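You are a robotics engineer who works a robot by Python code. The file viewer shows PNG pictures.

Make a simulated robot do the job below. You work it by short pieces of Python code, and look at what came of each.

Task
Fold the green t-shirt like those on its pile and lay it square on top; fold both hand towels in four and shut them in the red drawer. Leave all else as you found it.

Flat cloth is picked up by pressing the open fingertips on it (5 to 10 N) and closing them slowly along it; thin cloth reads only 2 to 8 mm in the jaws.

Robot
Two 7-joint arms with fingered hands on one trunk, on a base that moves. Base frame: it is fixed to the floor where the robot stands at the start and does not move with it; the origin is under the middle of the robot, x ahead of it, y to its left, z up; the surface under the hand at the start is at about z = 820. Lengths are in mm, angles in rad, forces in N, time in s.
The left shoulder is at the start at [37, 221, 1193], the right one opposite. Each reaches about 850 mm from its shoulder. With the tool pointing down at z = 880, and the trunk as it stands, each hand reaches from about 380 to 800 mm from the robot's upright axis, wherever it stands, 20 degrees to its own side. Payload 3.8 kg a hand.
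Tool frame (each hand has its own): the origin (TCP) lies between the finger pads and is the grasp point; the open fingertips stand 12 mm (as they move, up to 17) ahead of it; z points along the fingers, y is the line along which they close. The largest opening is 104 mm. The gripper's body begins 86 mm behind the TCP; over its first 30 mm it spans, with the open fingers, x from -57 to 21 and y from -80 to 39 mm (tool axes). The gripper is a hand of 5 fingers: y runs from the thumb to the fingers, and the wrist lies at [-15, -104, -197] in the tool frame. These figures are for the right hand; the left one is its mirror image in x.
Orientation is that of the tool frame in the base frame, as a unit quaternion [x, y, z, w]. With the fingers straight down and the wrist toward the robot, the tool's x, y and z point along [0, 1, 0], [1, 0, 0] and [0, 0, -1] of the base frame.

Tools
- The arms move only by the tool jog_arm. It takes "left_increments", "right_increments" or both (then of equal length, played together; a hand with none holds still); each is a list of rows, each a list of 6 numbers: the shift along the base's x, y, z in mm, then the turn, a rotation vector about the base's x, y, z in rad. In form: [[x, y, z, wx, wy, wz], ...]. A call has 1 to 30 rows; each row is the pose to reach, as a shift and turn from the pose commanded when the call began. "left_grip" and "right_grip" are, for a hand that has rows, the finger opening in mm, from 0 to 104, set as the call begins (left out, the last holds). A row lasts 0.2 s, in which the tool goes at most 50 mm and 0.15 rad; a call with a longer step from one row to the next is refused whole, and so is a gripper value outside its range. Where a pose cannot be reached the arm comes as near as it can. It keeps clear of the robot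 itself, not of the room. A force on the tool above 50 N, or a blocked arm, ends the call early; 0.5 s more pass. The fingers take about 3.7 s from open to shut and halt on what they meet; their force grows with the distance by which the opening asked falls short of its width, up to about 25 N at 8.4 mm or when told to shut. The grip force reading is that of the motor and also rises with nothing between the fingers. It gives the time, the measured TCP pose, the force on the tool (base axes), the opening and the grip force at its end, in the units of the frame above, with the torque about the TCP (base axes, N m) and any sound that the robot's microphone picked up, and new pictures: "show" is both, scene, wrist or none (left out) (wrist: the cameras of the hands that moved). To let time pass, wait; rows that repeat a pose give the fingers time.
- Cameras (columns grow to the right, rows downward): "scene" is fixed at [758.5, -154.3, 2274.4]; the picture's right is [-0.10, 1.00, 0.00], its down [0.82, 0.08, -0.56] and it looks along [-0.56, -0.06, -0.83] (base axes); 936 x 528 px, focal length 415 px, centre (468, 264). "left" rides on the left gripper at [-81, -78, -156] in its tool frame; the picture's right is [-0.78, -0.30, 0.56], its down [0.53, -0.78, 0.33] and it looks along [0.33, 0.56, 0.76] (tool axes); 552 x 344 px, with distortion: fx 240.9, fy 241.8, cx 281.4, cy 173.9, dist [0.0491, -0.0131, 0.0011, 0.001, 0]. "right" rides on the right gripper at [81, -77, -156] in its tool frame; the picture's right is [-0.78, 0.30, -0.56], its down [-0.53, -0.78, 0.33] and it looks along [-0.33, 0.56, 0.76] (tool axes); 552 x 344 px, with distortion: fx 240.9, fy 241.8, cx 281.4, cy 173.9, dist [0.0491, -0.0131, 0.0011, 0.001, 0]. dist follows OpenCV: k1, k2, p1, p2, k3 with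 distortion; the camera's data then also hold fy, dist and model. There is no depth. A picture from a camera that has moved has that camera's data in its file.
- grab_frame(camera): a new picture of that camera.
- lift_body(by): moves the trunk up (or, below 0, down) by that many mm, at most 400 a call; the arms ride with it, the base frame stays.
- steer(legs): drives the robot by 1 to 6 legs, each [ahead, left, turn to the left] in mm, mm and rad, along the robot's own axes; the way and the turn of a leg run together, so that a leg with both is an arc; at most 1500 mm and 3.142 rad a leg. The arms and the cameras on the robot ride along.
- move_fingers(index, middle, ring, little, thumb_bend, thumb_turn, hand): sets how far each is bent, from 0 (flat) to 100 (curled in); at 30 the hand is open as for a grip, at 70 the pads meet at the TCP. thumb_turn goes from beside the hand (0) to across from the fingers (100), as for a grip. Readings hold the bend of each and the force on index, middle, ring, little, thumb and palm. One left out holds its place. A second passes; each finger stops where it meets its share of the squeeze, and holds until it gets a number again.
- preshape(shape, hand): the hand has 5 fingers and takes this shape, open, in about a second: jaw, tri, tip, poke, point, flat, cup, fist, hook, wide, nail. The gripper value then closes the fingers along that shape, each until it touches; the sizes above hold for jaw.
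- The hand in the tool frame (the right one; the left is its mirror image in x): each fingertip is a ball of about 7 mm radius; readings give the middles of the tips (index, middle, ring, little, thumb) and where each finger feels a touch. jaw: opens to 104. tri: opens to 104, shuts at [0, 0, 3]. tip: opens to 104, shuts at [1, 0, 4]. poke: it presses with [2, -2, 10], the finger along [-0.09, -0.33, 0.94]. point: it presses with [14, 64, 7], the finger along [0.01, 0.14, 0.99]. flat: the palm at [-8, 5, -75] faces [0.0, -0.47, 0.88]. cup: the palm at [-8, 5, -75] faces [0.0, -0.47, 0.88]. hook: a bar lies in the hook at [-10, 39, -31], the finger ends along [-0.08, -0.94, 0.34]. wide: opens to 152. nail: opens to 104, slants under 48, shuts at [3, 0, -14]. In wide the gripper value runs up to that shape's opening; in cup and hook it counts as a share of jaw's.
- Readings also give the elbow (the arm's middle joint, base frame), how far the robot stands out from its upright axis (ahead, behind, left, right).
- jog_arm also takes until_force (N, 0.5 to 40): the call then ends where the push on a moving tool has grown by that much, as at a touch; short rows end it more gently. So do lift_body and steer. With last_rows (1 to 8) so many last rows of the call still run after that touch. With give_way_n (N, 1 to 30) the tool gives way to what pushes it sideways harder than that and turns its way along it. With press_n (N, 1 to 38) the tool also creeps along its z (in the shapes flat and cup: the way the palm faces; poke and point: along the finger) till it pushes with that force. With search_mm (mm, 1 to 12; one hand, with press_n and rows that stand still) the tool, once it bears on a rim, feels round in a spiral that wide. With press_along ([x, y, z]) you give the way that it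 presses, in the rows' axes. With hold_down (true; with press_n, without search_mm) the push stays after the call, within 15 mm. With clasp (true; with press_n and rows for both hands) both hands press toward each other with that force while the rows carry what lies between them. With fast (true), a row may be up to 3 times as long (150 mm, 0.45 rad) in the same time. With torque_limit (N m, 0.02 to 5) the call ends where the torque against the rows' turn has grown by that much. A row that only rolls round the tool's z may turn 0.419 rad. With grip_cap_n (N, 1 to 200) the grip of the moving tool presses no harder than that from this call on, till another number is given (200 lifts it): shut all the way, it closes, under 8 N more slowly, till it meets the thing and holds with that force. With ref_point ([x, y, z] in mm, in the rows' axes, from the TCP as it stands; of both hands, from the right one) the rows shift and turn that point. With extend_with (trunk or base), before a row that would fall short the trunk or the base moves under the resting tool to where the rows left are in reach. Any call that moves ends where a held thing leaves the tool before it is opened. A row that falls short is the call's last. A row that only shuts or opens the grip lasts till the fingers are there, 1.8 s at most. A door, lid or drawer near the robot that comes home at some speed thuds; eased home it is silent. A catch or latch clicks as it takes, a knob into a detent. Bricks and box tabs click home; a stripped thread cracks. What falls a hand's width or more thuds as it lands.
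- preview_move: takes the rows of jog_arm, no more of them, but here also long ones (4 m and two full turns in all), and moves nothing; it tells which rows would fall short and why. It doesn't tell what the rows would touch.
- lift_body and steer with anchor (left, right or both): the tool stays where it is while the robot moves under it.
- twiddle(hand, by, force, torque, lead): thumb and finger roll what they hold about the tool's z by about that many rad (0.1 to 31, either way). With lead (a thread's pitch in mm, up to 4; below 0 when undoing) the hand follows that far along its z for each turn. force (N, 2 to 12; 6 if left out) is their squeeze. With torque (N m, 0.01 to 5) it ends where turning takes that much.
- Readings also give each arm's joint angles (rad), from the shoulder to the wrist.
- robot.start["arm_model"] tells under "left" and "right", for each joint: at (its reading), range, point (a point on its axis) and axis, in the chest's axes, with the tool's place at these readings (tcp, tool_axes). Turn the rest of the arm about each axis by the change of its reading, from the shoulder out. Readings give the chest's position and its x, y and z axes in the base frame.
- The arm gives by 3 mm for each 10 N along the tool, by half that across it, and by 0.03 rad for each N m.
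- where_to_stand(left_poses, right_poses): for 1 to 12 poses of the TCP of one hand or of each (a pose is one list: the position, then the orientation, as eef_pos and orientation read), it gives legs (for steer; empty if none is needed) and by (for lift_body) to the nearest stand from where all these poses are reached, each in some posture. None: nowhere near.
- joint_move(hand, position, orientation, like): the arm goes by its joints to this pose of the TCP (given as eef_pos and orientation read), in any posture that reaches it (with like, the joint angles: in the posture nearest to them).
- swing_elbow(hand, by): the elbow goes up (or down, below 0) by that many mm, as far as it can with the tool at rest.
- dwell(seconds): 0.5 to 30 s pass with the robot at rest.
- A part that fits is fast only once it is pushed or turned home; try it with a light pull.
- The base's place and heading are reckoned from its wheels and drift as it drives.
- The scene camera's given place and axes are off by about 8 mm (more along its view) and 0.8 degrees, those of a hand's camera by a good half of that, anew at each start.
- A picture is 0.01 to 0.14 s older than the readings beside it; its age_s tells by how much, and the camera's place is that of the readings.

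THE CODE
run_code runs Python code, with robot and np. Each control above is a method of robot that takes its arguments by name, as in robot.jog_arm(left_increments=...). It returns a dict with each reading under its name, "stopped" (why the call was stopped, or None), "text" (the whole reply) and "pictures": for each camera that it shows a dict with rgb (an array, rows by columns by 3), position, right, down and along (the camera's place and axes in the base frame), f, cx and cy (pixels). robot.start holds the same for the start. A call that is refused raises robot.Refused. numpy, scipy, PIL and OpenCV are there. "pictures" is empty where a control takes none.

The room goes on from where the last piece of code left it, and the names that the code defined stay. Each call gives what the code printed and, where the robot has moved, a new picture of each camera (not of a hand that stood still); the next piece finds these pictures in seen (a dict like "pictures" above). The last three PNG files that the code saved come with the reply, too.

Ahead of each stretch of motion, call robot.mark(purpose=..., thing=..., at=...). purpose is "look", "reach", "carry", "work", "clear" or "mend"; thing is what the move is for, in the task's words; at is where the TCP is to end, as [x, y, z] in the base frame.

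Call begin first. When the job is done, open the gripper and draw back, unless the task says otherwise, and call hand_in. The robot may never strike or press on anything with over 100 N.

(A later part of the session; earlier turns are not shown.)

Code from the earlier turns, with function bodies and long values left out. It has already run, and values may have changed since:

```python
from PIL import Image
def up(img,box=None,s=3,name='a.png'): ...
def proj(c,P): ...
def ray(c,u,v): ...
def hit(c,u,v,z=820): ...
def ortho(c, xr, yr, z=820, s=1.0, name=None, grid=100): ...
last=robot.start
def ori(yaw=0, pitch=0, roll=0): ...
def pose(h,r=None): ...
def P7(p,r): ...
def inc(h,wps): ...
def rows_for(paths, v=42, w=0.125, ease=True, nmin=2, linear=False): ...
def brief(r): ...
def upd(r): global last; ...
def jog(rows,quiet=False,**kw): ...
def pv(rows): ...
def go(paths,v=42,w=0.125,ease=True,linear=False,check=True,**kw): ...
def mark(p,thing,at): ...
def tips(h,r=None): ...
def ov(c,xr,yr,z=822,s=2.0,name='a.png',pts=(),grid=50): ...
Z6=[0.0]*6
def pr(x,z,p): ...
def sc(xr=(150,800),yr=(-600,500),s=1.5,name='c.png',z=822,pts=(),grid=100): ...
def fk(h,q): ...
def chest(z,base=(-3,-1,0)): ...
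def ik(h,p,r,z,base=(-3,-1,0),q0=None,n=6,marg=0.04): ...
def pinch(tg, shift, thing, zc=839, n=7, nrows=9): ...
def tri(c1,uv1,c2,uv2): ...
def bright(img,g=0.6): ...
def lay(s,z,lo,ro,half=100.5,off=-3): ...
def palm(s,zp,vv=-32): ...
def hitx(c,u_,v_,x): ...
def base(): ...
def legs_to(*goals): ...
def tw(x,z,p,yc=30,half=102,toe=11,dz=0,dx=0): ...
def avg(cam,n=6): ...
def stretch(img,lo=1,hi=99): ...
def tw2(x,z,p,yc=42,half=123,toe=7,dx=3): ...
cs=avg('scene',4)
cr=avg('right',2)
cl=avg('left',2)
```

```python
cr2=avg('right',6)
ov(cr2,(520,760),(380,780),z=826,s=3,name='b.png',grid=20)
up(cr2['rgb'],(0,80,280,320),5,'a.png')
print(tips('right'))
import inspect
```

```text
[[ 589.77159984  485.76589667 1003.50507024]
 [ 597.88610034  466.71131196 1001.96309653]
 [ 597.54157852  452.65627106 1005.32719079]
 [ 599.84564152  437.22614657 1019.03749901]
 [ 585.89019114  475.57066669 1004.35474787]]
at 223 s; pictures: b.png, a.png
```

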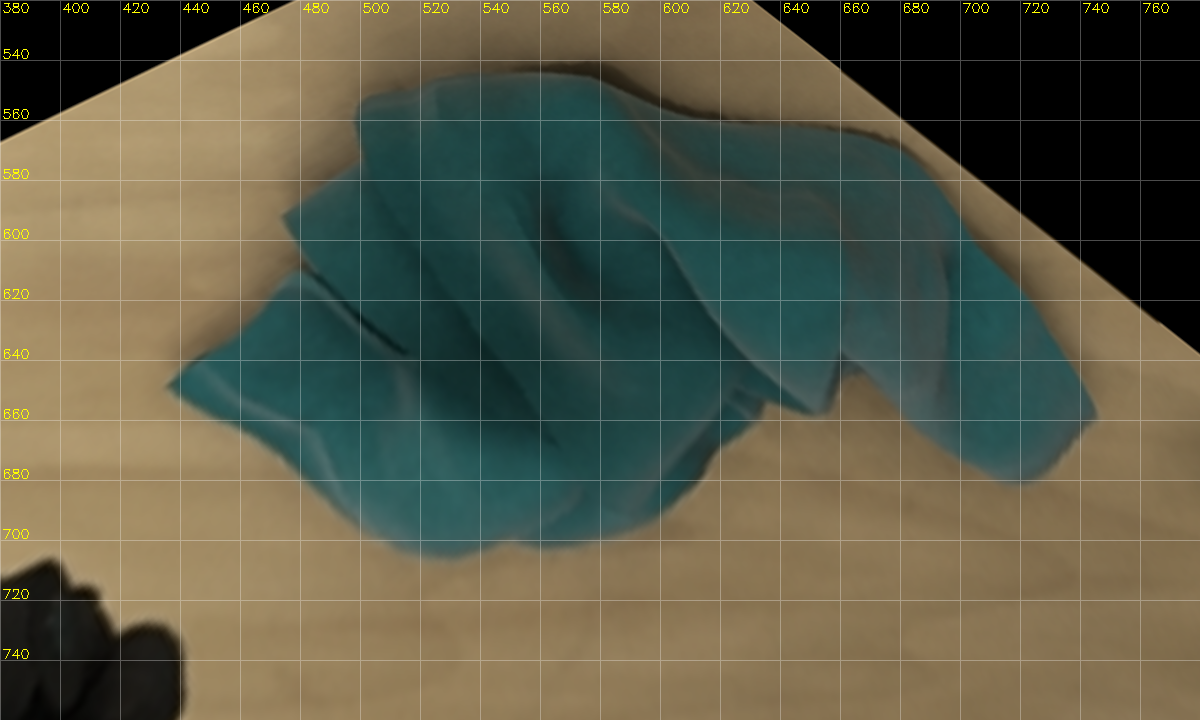

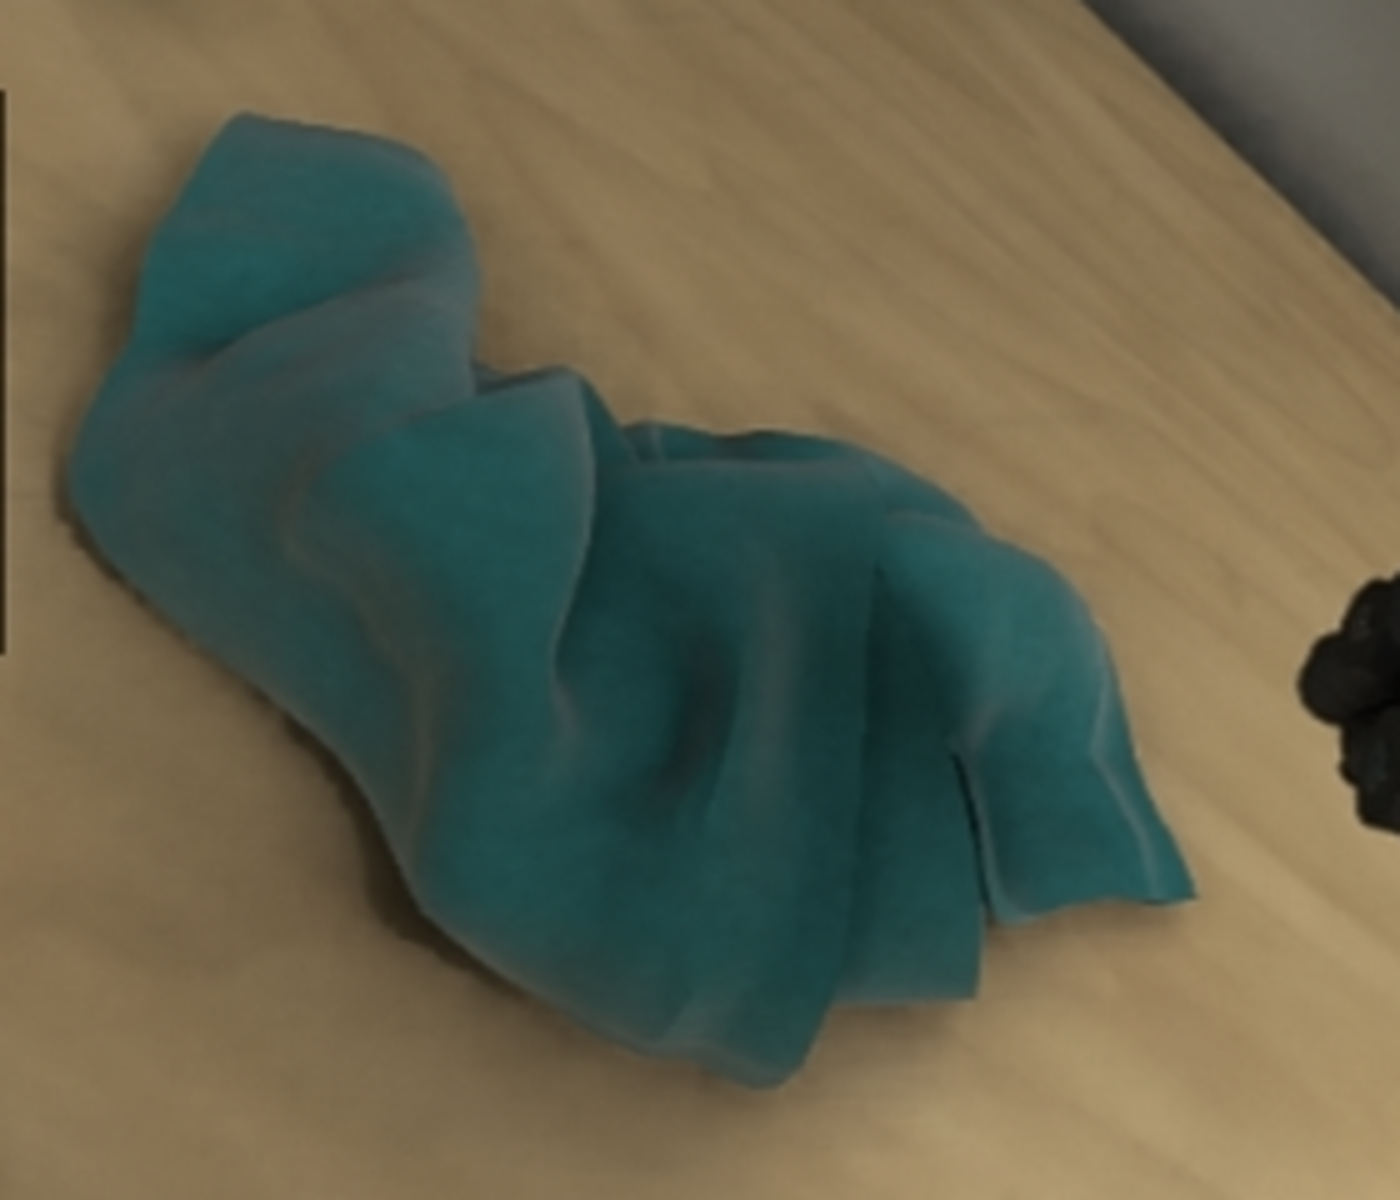

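```python
mark('mend','teal hand towel',(647,471,832))
r=go({'right':[((632,473,900),ori(12,7)),((647,471,840),ori(12,5))]},v=36,right_grip=38,quiet=True)
print(tips('right').round(1), last['right_width'])
cr3=avg('right',3); ov(cr3,(580,720),(400,560),z=826,s=5,name='b.png',pts=[t[:2] for t in tips('right')],grid=20)
up(cr3['rgb'],None,2.5,'a.png')
```

```text
[[671.  483.4 838.2]
 [674.2 466.8 838.3]
 [676.3 450.5 842.1]
 [681.7 435.2 854.3]
 [620.6 466.1 834.3]] 37.0
at 225 s; pictures: scene, right, b.png, a.png
```

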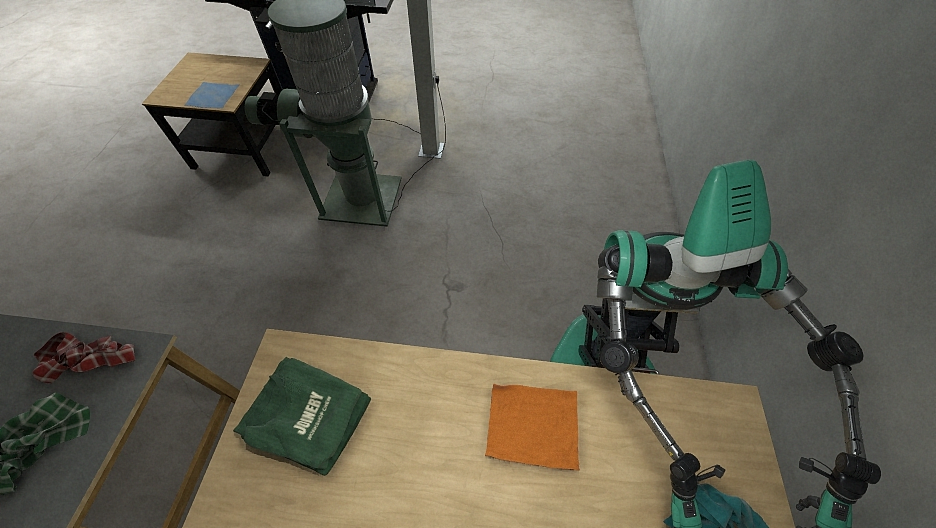

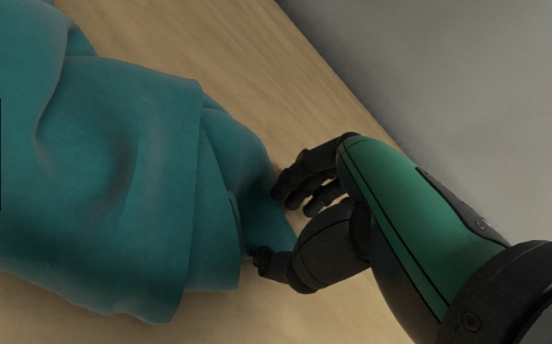

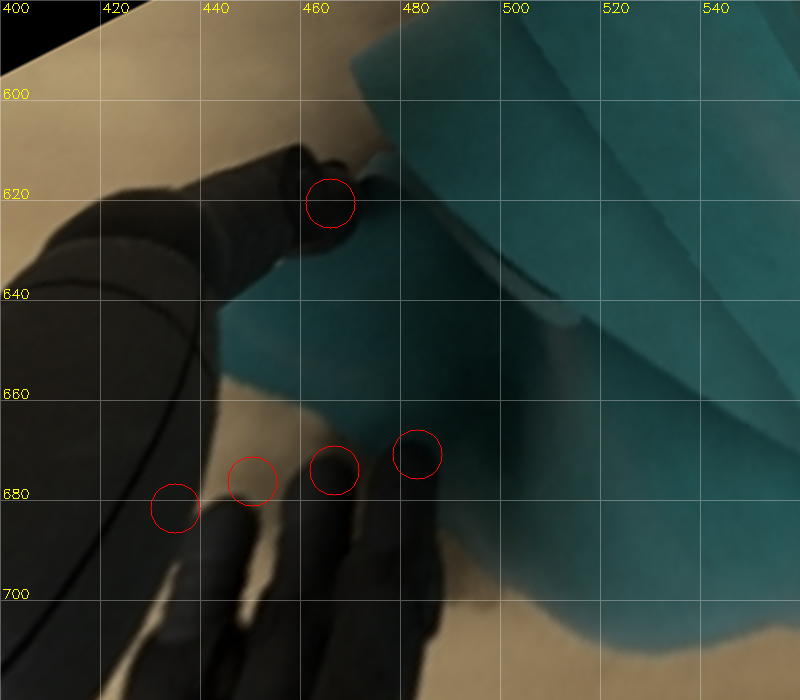

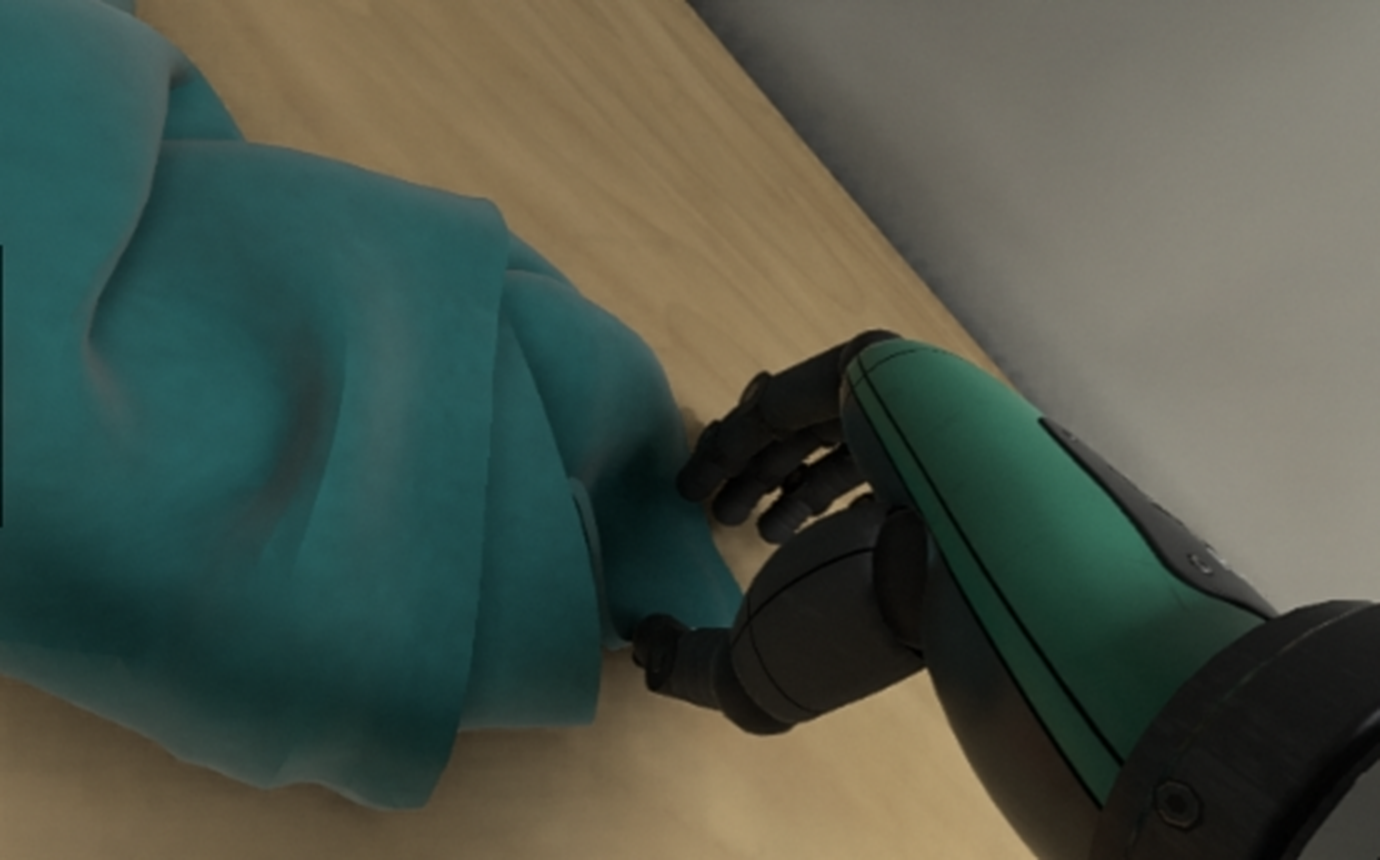

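```python
r=pinch({'right':((647,472,836),ori(12,3))},{'right':(0,0)},'teal hand towel',n=8)
print(tips('right').round(1))
cr3=avg('right',3); up(cr3['rgb'],(150,100,400,300),5,'a.png')
```

```text
right touch [647.7, 472.8, 831.8] [-1.3, -0.8, 6.6]
t=231.4 stopped=None base=[-60.0, 473.0, 0.03] chest=[-65.3, 474.4, 1199.6]
 left: p=[619.3, 741.2, 975.0] q=[0.777, 0.63, 0.0, 0.002] F=[-0.1, 0.0, 0.0] w=36.3 gf=0.1 ff=[0.0, 0.0, 0.1, 0.0, 0.0, 0.0] j=[1.405, 0.674, -1.187, 1.112, 1.19, -1.035, 0.169] el=[204.1, 864.0, 1145.0]
 right: p=[648.0, 473.9, 830.4] q=[0.63, 0.776, 0.023, 0.018] F=[-1.3, -0.4, 7.8] w=0.0 gf=25.0 ff=[0.0, 0.0, 0.1, 0.0, 0.0, 0.0] j=[1.176, -0.023, -0.948, 0.581, 0.524, -0.808, 0.431] el=[247.0, 292.8, 1074.9]
 >> right joints allow a turn about the tool's z of: [0.349, -0.349]
[[645.2 480.  827.2]
 [651.4 461.3 826.9]
 [652.7 447.  830.5]
 [657.9 433.4 842.7]
 [646.8 470.7 830.2]]
at 231 s; pictures: scene, right, a.png
```

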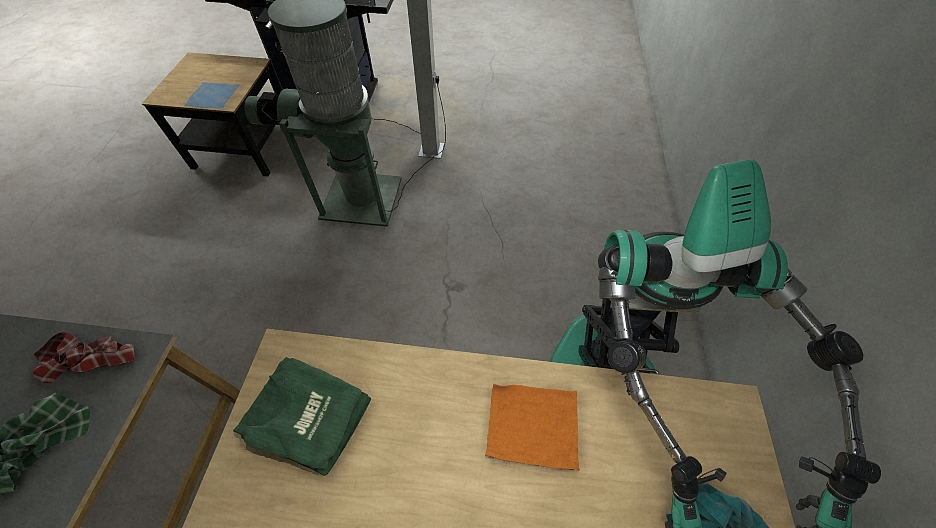

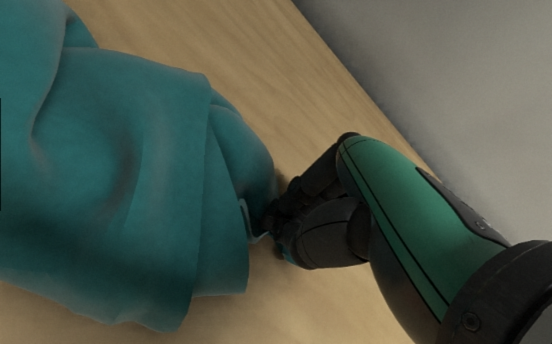

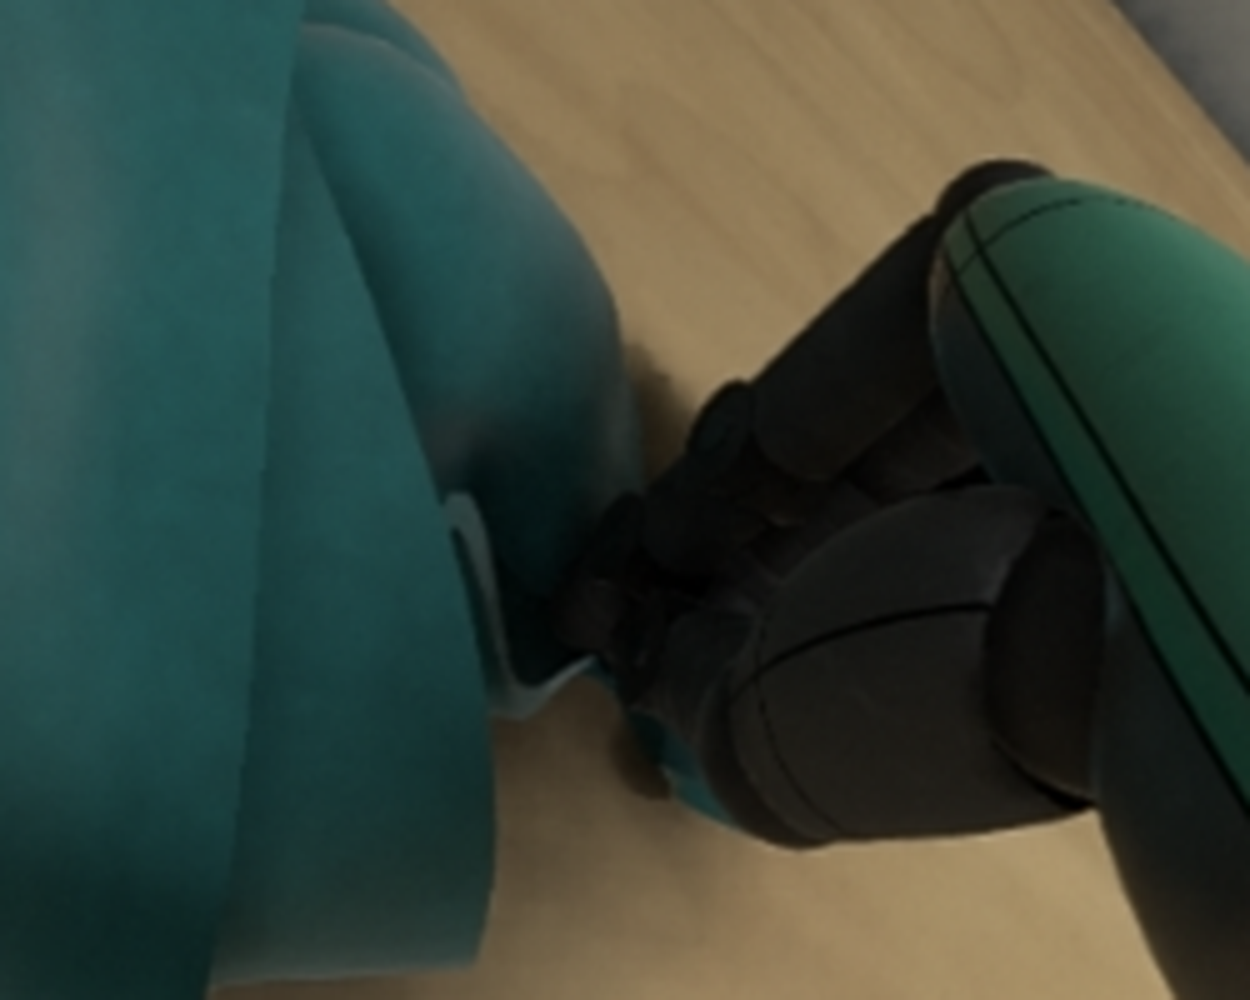

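```python
mark('carry','teal hand towel',(470,440,1400))
r=go({'right':[((640,474,885),ori(12,6))]},v=25)
cr3=avg('right',3); up(cr3['rgb'],None,2.5,'a.png')
```

```text
t=232.7 stopped=None base=[-60.1, 473.0, 0.03] chest=[-64.1, 474.3, 1199.5]
 left: p=[620.4, 741.3, 974.1] q=[0.777, 0.63, 0.0, 0.002] F=[-0.1, 0.1, 0.0] w=36.3 gf=0.0 ff=[0.0, 0.1, 0.0, 0.0, 0.1, 0.1] j=[1.407, 0.674, -1.187, 1.112, 1.19, -1.035, 0.169] el=[203.9, 865.1, 1145.2]
 right: p=[639.8, 471.7, 880.3] q=[0.629, 0.776, 0.037, 0.033] F=[0.1, -0.2, 0.2] w=0.0 gf=8.0 ff=[0.0, 0.0, 0.1, 0.0, 0.0, 0.0] j=[1.138, 0.108, -0.937, 0.915, 0.468, -0.972, 0.525] el=[244.9, 254.8, 1065.0]
 >> right joints allow a turn about the tool's z of: [0.873, -0.698]
at 233 s; pictures: scene, right, a.png
```

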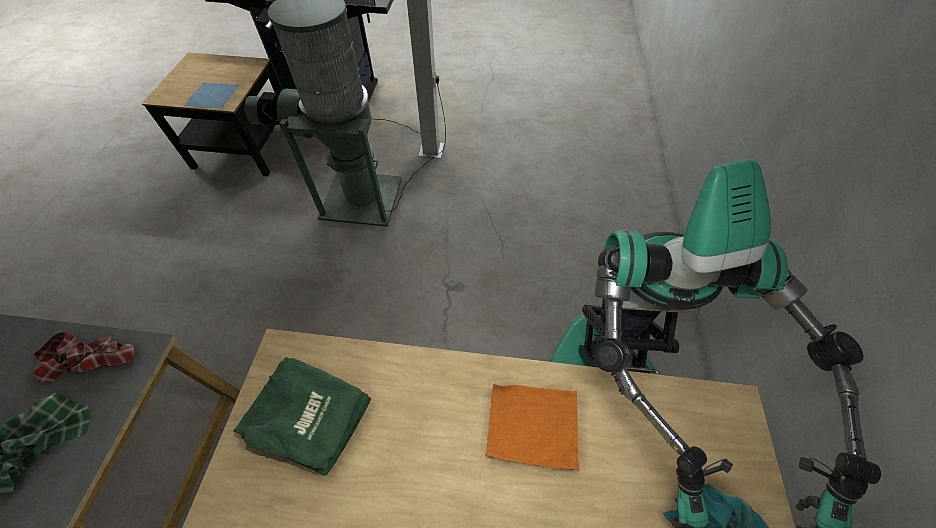

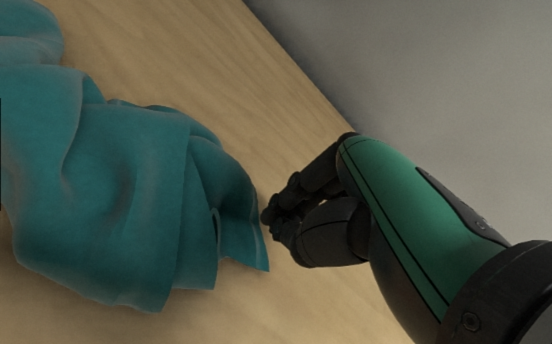

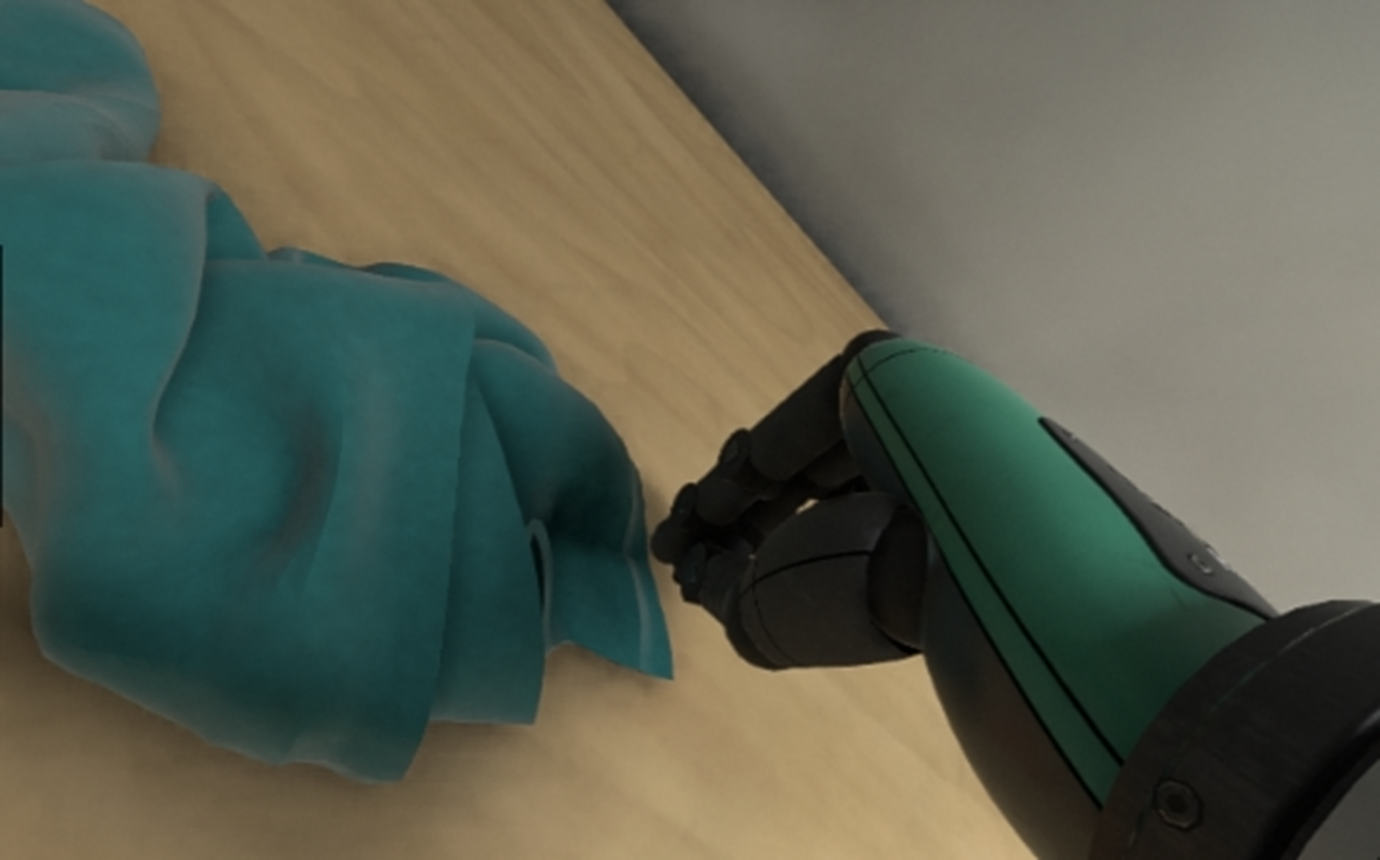

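```python
cr3=avg('right',6); 
im=ov(cr3,(570,720),(410,560),z=824,s=6,name=None,grid=10)
Image.fromarray(np.clip(im.astype(float)*1.7,0,255).astype(np.uint8)).save('b.png')
im=cr3['rgb']; up(np.clip(im.astype(float)*1.8,0,255).astype(np.uint8),(150,110,310,310),6,'a.png')
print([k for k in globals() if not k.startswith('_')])
```

```text
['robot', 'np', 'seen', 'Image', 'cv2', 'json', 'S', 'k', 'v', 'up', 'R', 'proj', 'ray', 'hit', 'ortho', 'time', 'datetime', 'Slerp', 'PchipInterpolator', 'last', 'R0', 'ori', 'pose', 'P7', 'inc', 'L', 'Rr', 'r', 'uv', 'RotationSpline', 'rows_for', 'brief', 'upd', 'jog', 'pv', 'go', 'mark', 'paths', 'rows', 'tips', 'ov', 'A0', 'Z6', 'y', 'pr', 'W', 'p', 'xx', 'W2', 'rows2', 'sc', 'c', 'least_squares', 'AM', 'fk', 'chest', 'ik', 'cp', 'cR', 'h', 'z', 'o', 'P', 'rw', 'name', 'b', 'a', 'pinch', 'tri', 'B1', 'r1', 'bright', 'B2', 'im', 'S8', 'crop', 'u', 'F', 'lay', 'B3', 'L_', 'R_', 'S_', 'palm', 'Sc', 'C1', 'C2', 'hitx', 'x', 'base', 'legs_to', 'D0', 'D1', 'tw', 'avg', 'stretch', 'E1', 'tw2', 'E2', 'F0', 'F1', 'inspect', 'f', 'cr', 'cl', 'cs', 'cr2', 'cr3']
at 233 s; pictures: b.png, a.png
```

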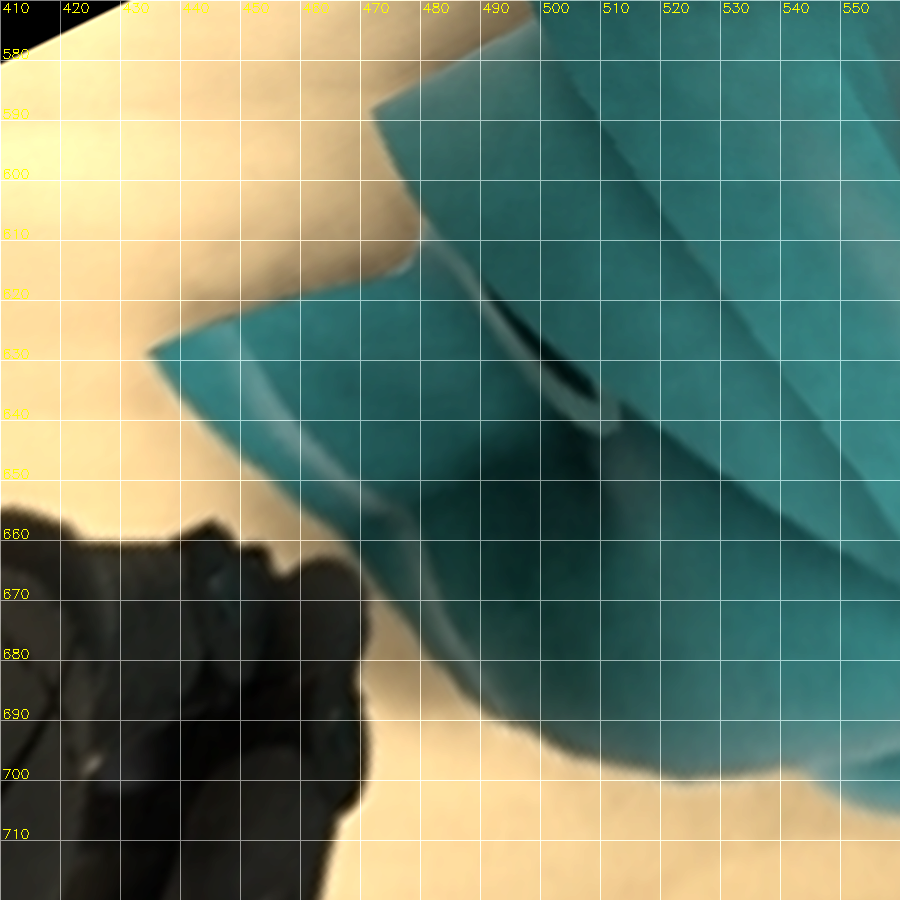

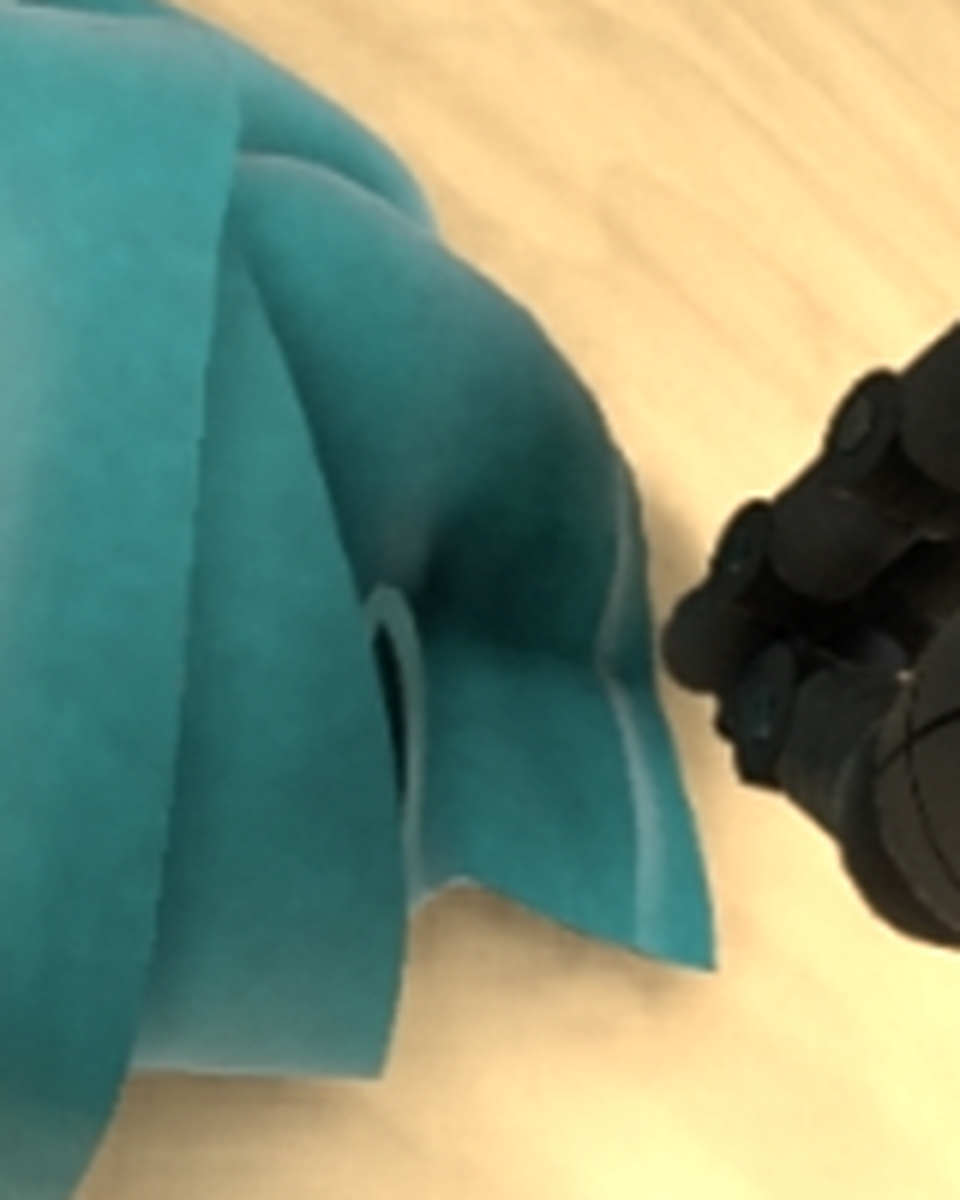

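```python
mark('mend','teal hand towel',(643,475,832))
r=go({'right':[((641,474,872),ori(24,3)),((643,475,840),ori(30,1.5))]},v=14,w=0.08,right_grip=27,quiet=True)
print(tips('right').round(1), last['right_width'], last['right_joint angles'])
cr3=avg('right',3); im=ov(cr3,(570,720),(410,560),z=826,s=6,name=None,pts=[t[:2] for t in tips('right')],grid=10)
Image.fromarray(np.clip(im.astype(float)*1.7,0,255).astype(np.uint8)).save('b.png')
```

```text
[[657.8 492.1 835.7]
 [666.5 476.2 835.4]
 [675.2 462.1 839.9]
 [684.3 450.1 850.9]
 [624.8 465.  835.4]] 27.0 [1.206, -0.014, -0.86, 0.515, 0.838, -0.806, -0.136]
at 235 s; pictures: scene, right, b.png
```

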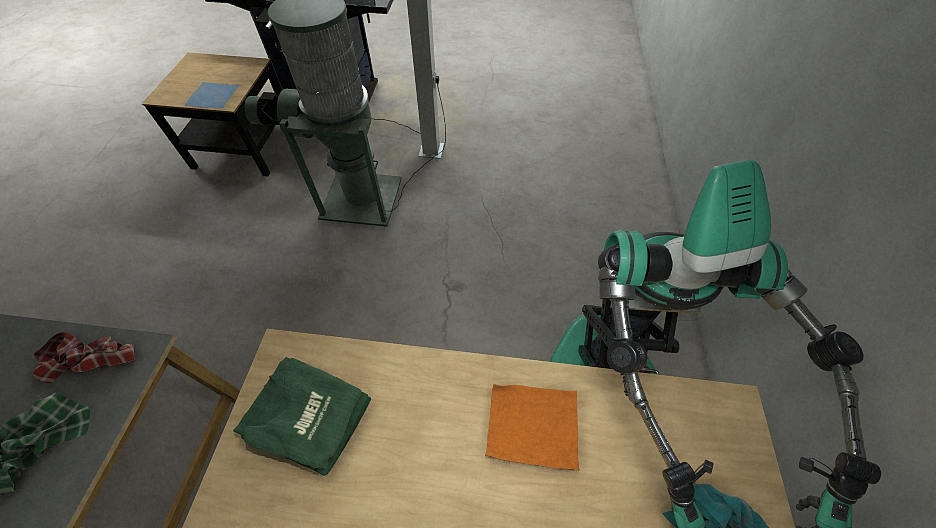

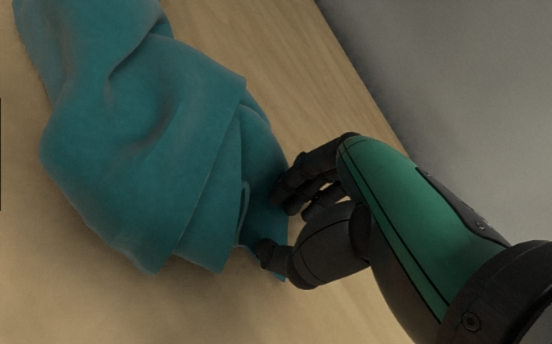

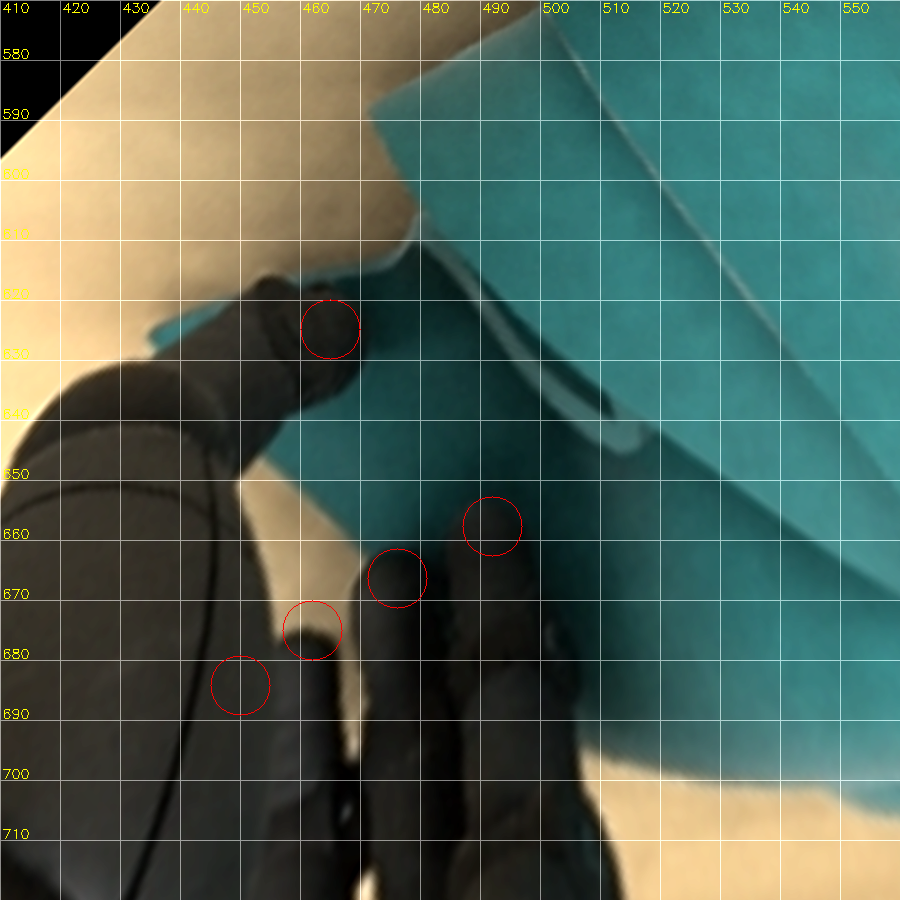

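```python
r=jog({'right':[Z6]*6},press_n=7,quiet=True); print(last['right_eef_pos'],last['right_ft_force'],last['right_finger forces'],tips('right').round(1))
mark('work','teal hand towel',last['right_eef_pos'])
r=jog({'right':[Z6]*11},press_n=7,right_grip=0)
print(tips('right').round(1))
cr3=avg('right',3); up(np.clip(cr3['rgb'].astype(float)*1.8,0,255).astype(np.uint8),(150,100,400,300),5,'a.png')
```

```text
[643.8, 476.2, 831.8] [-1.1, -0.7, 6.6] [0.0, 0.1, 0.0, 0.0, 0.0, 0.0] [[658.4 491.3 828.6]
 [667.1 476.8 827.9]
 [675.8 462.7 832.5]
 [684.9 450.7 843.5]
 [625.3 464.9 828.4]]
t=239.7 stopped=None base=[-60.1, 473.0, 0.03] chest=[-65.3, 474.3, 1199.7]
 left: p=[619.4, 741.3, 974.9] q=[0.777, 0.63, 0.0, 0.002] F=[-0.1, 0.0, 0.3] w=36.3 gf=0.1 ff=[0.0, 0.0, 0.0, 0.0, 0.1, 0.0] j=[1.405, 0.674, -1.187, 1.112, 1.19, -1.035, 0.169] el=[204.2, 864.1, 1145.0]
 right: p=[644.0, 476.8, 832.5] q=[0.499, 0.867, 0.017, 0.008] F=[0.5, -0.8, 6.8] w=0.0 gf=24.9 ff=[0.1, 0.1, 0.1, 0.0, 0.0, 0.1] j=[1.218, -0.045, -0.85, 0.443, 0.85, -0.77, -0.176] el=[252.1, 298.1, 1089.1]
 >> right joints allow a turn about the tool's z of: [0.698, 0.0]
[[643.7 484.5 828.8]
 [653.9 471.  829. ]
 [658.4 452.9 832.6]
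 [667.1 440.5 844.8]
 [634.8 471.5 828.2]]
at 240 s; pictures: scene, right, a.png
```

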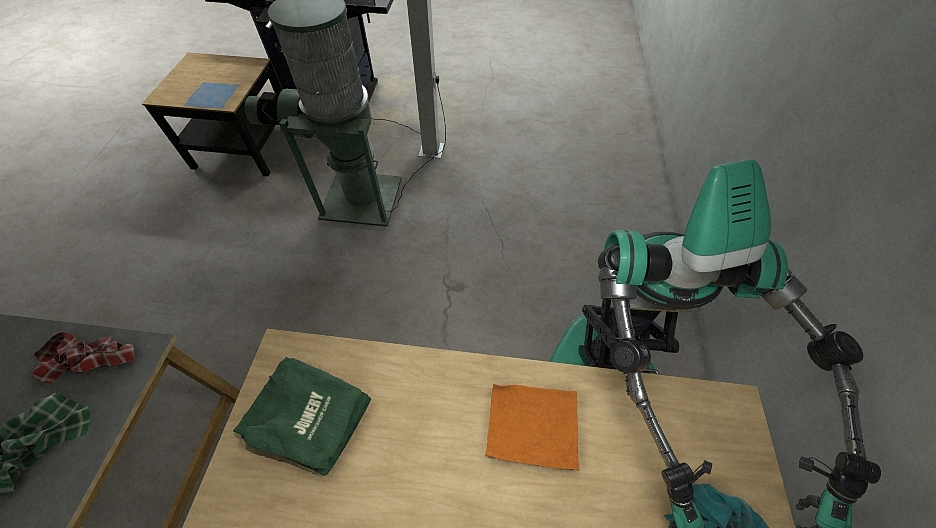

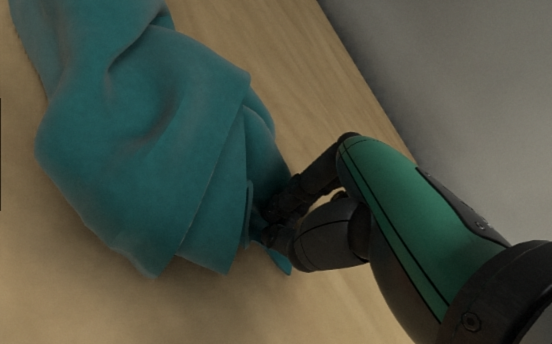

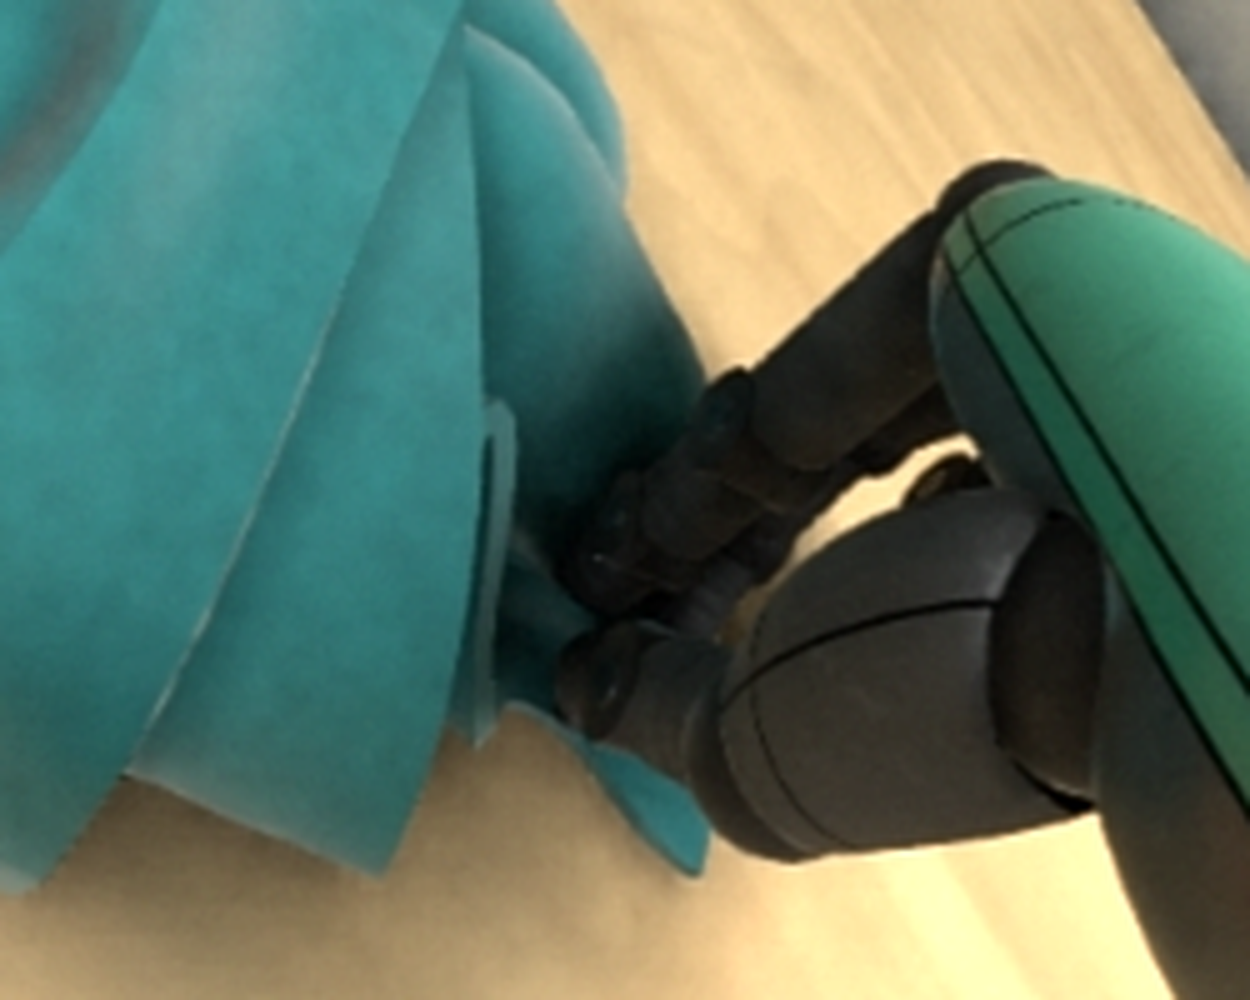

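```python
mark('carry','teal hand towel',(470,440,1400))
r=go({'right':[((636,478,875),ori(29,4)),((615,480,940),ori(26,9))]},v=28)
print(tips('right').round(1))
```

```text
t=241.3 stopped=None base=[-60.1, 473.0, 0.03] chest=[-64.2, 474.4, 1199.6]
 left: p=[620.1, 741.2, 974.1] q=[0.777, 0.63, 0.0, 0.002] F=[0.0, 0.1, 0.0] w=36.3 gf=0.1 ff=[0.0, 0.0, 0.1, 0.0, 0.0, 0.1] j=[1.407, 0.674, -1.187, 1.112, 1.19, -1.035, 0.169] el=[203.9, 865.1, 1145.0]
 right: p=[614.4, 478.5, 935.5] q=[0.529, 0.846, 0.062, 0.041] F=[0.0, -0.2, 0.3] w=0.0 gf=25.0 ff=[0.0, 0.0, 0.0, 0.0, 0.0, 0.0] j=[1.098, 0.229, -0.855, 1.189, 0.628, -1.038, 0.271] el=[237.9, 218.0, 1058.0]
 >> right joints allow a turn about the tool's z of: [1.396, -0.873]
[[615.4 488.  932.2]
 [624.  472.9 931.7]
 [626.9 453.6 935.9]
 [633.5 440.  948.3]
 [606.4 474.7 930.5]]
at 241 s; pictures: scene, right
```

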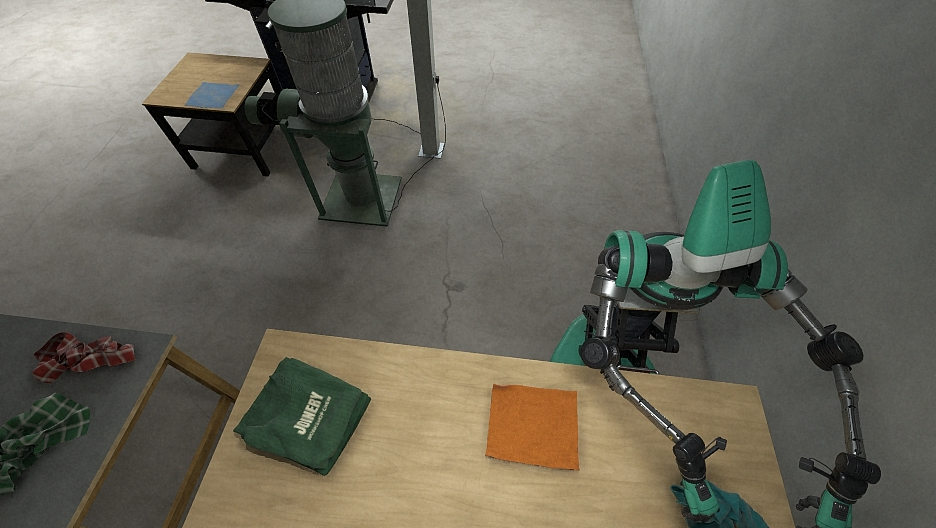

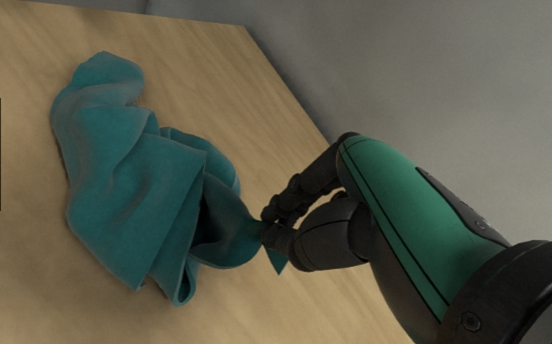

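```python
mark('carry','teal hand towel',(490,400,1400))
paths={'right':[((580,480,1080),ori(22,22)),((530,450,1260),ori(18,38)),((490,400,1400),ori(15,52))],
       'left':[((570,730,1000),ori(-20,10)),((500,690,1050),ori(-32,25)),((440,630,1090),ori(-45,40))]}
r=go(paths,v=40,w=0.1)
r=upd(robot.dwell(seconds=1.0))
cr=avg('right',3); cl=avg('left',3); cs=avg('scene',4)
Image.fromarray(np.hstack([cl['rgb'],cr['rgb']])).resize((1656,516),Image.LANCZOS).save('a.png')
up(cs['rgb'],(600,330,900,528),4,'b.png')
```

```text
t=244.7 stopped=None base=[-60.1, 473.0, 0.03] chest=[-64.4, 474.4, 1199.9]
 left: p=[440.4, 630.8, 1090.6] q=[0.869, 0.359, 0.131, 0.314] F=[0.1, -2.9, -2.3] w=36.3 gf=0.1 ff=[0.1, 0.0, 0.0, 0.0, 0.1, 0.0] j=[1.075, 1.367, -1.011, 2.147, 1.719, -0.286, -0.26] el=[38.0, 980.0, 1163.0]
 right: p=[489.4, 400.0, 1400.6] q=[0.545, 0.716, 0.347, 0.265] F=[-0.3, -0.6, -0.5] w=0.0 gf=25.4 ff=[0.1, 0.1, 0.0, 0.1, 0.1, 0.0] j=[1.459, 0.463, -0.506, 1.97, 0.496, -1.435, 0.592] el=[253.0, 145.9, 1167.8]
 >> left joints allow a turn about the tool's z of: [0.0, 0.0]
 >> right joints allow a turn about the tool's z of: [0.873, -3.491]
at 246 s; pictures: scene, right, left, a.png, b.png
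```

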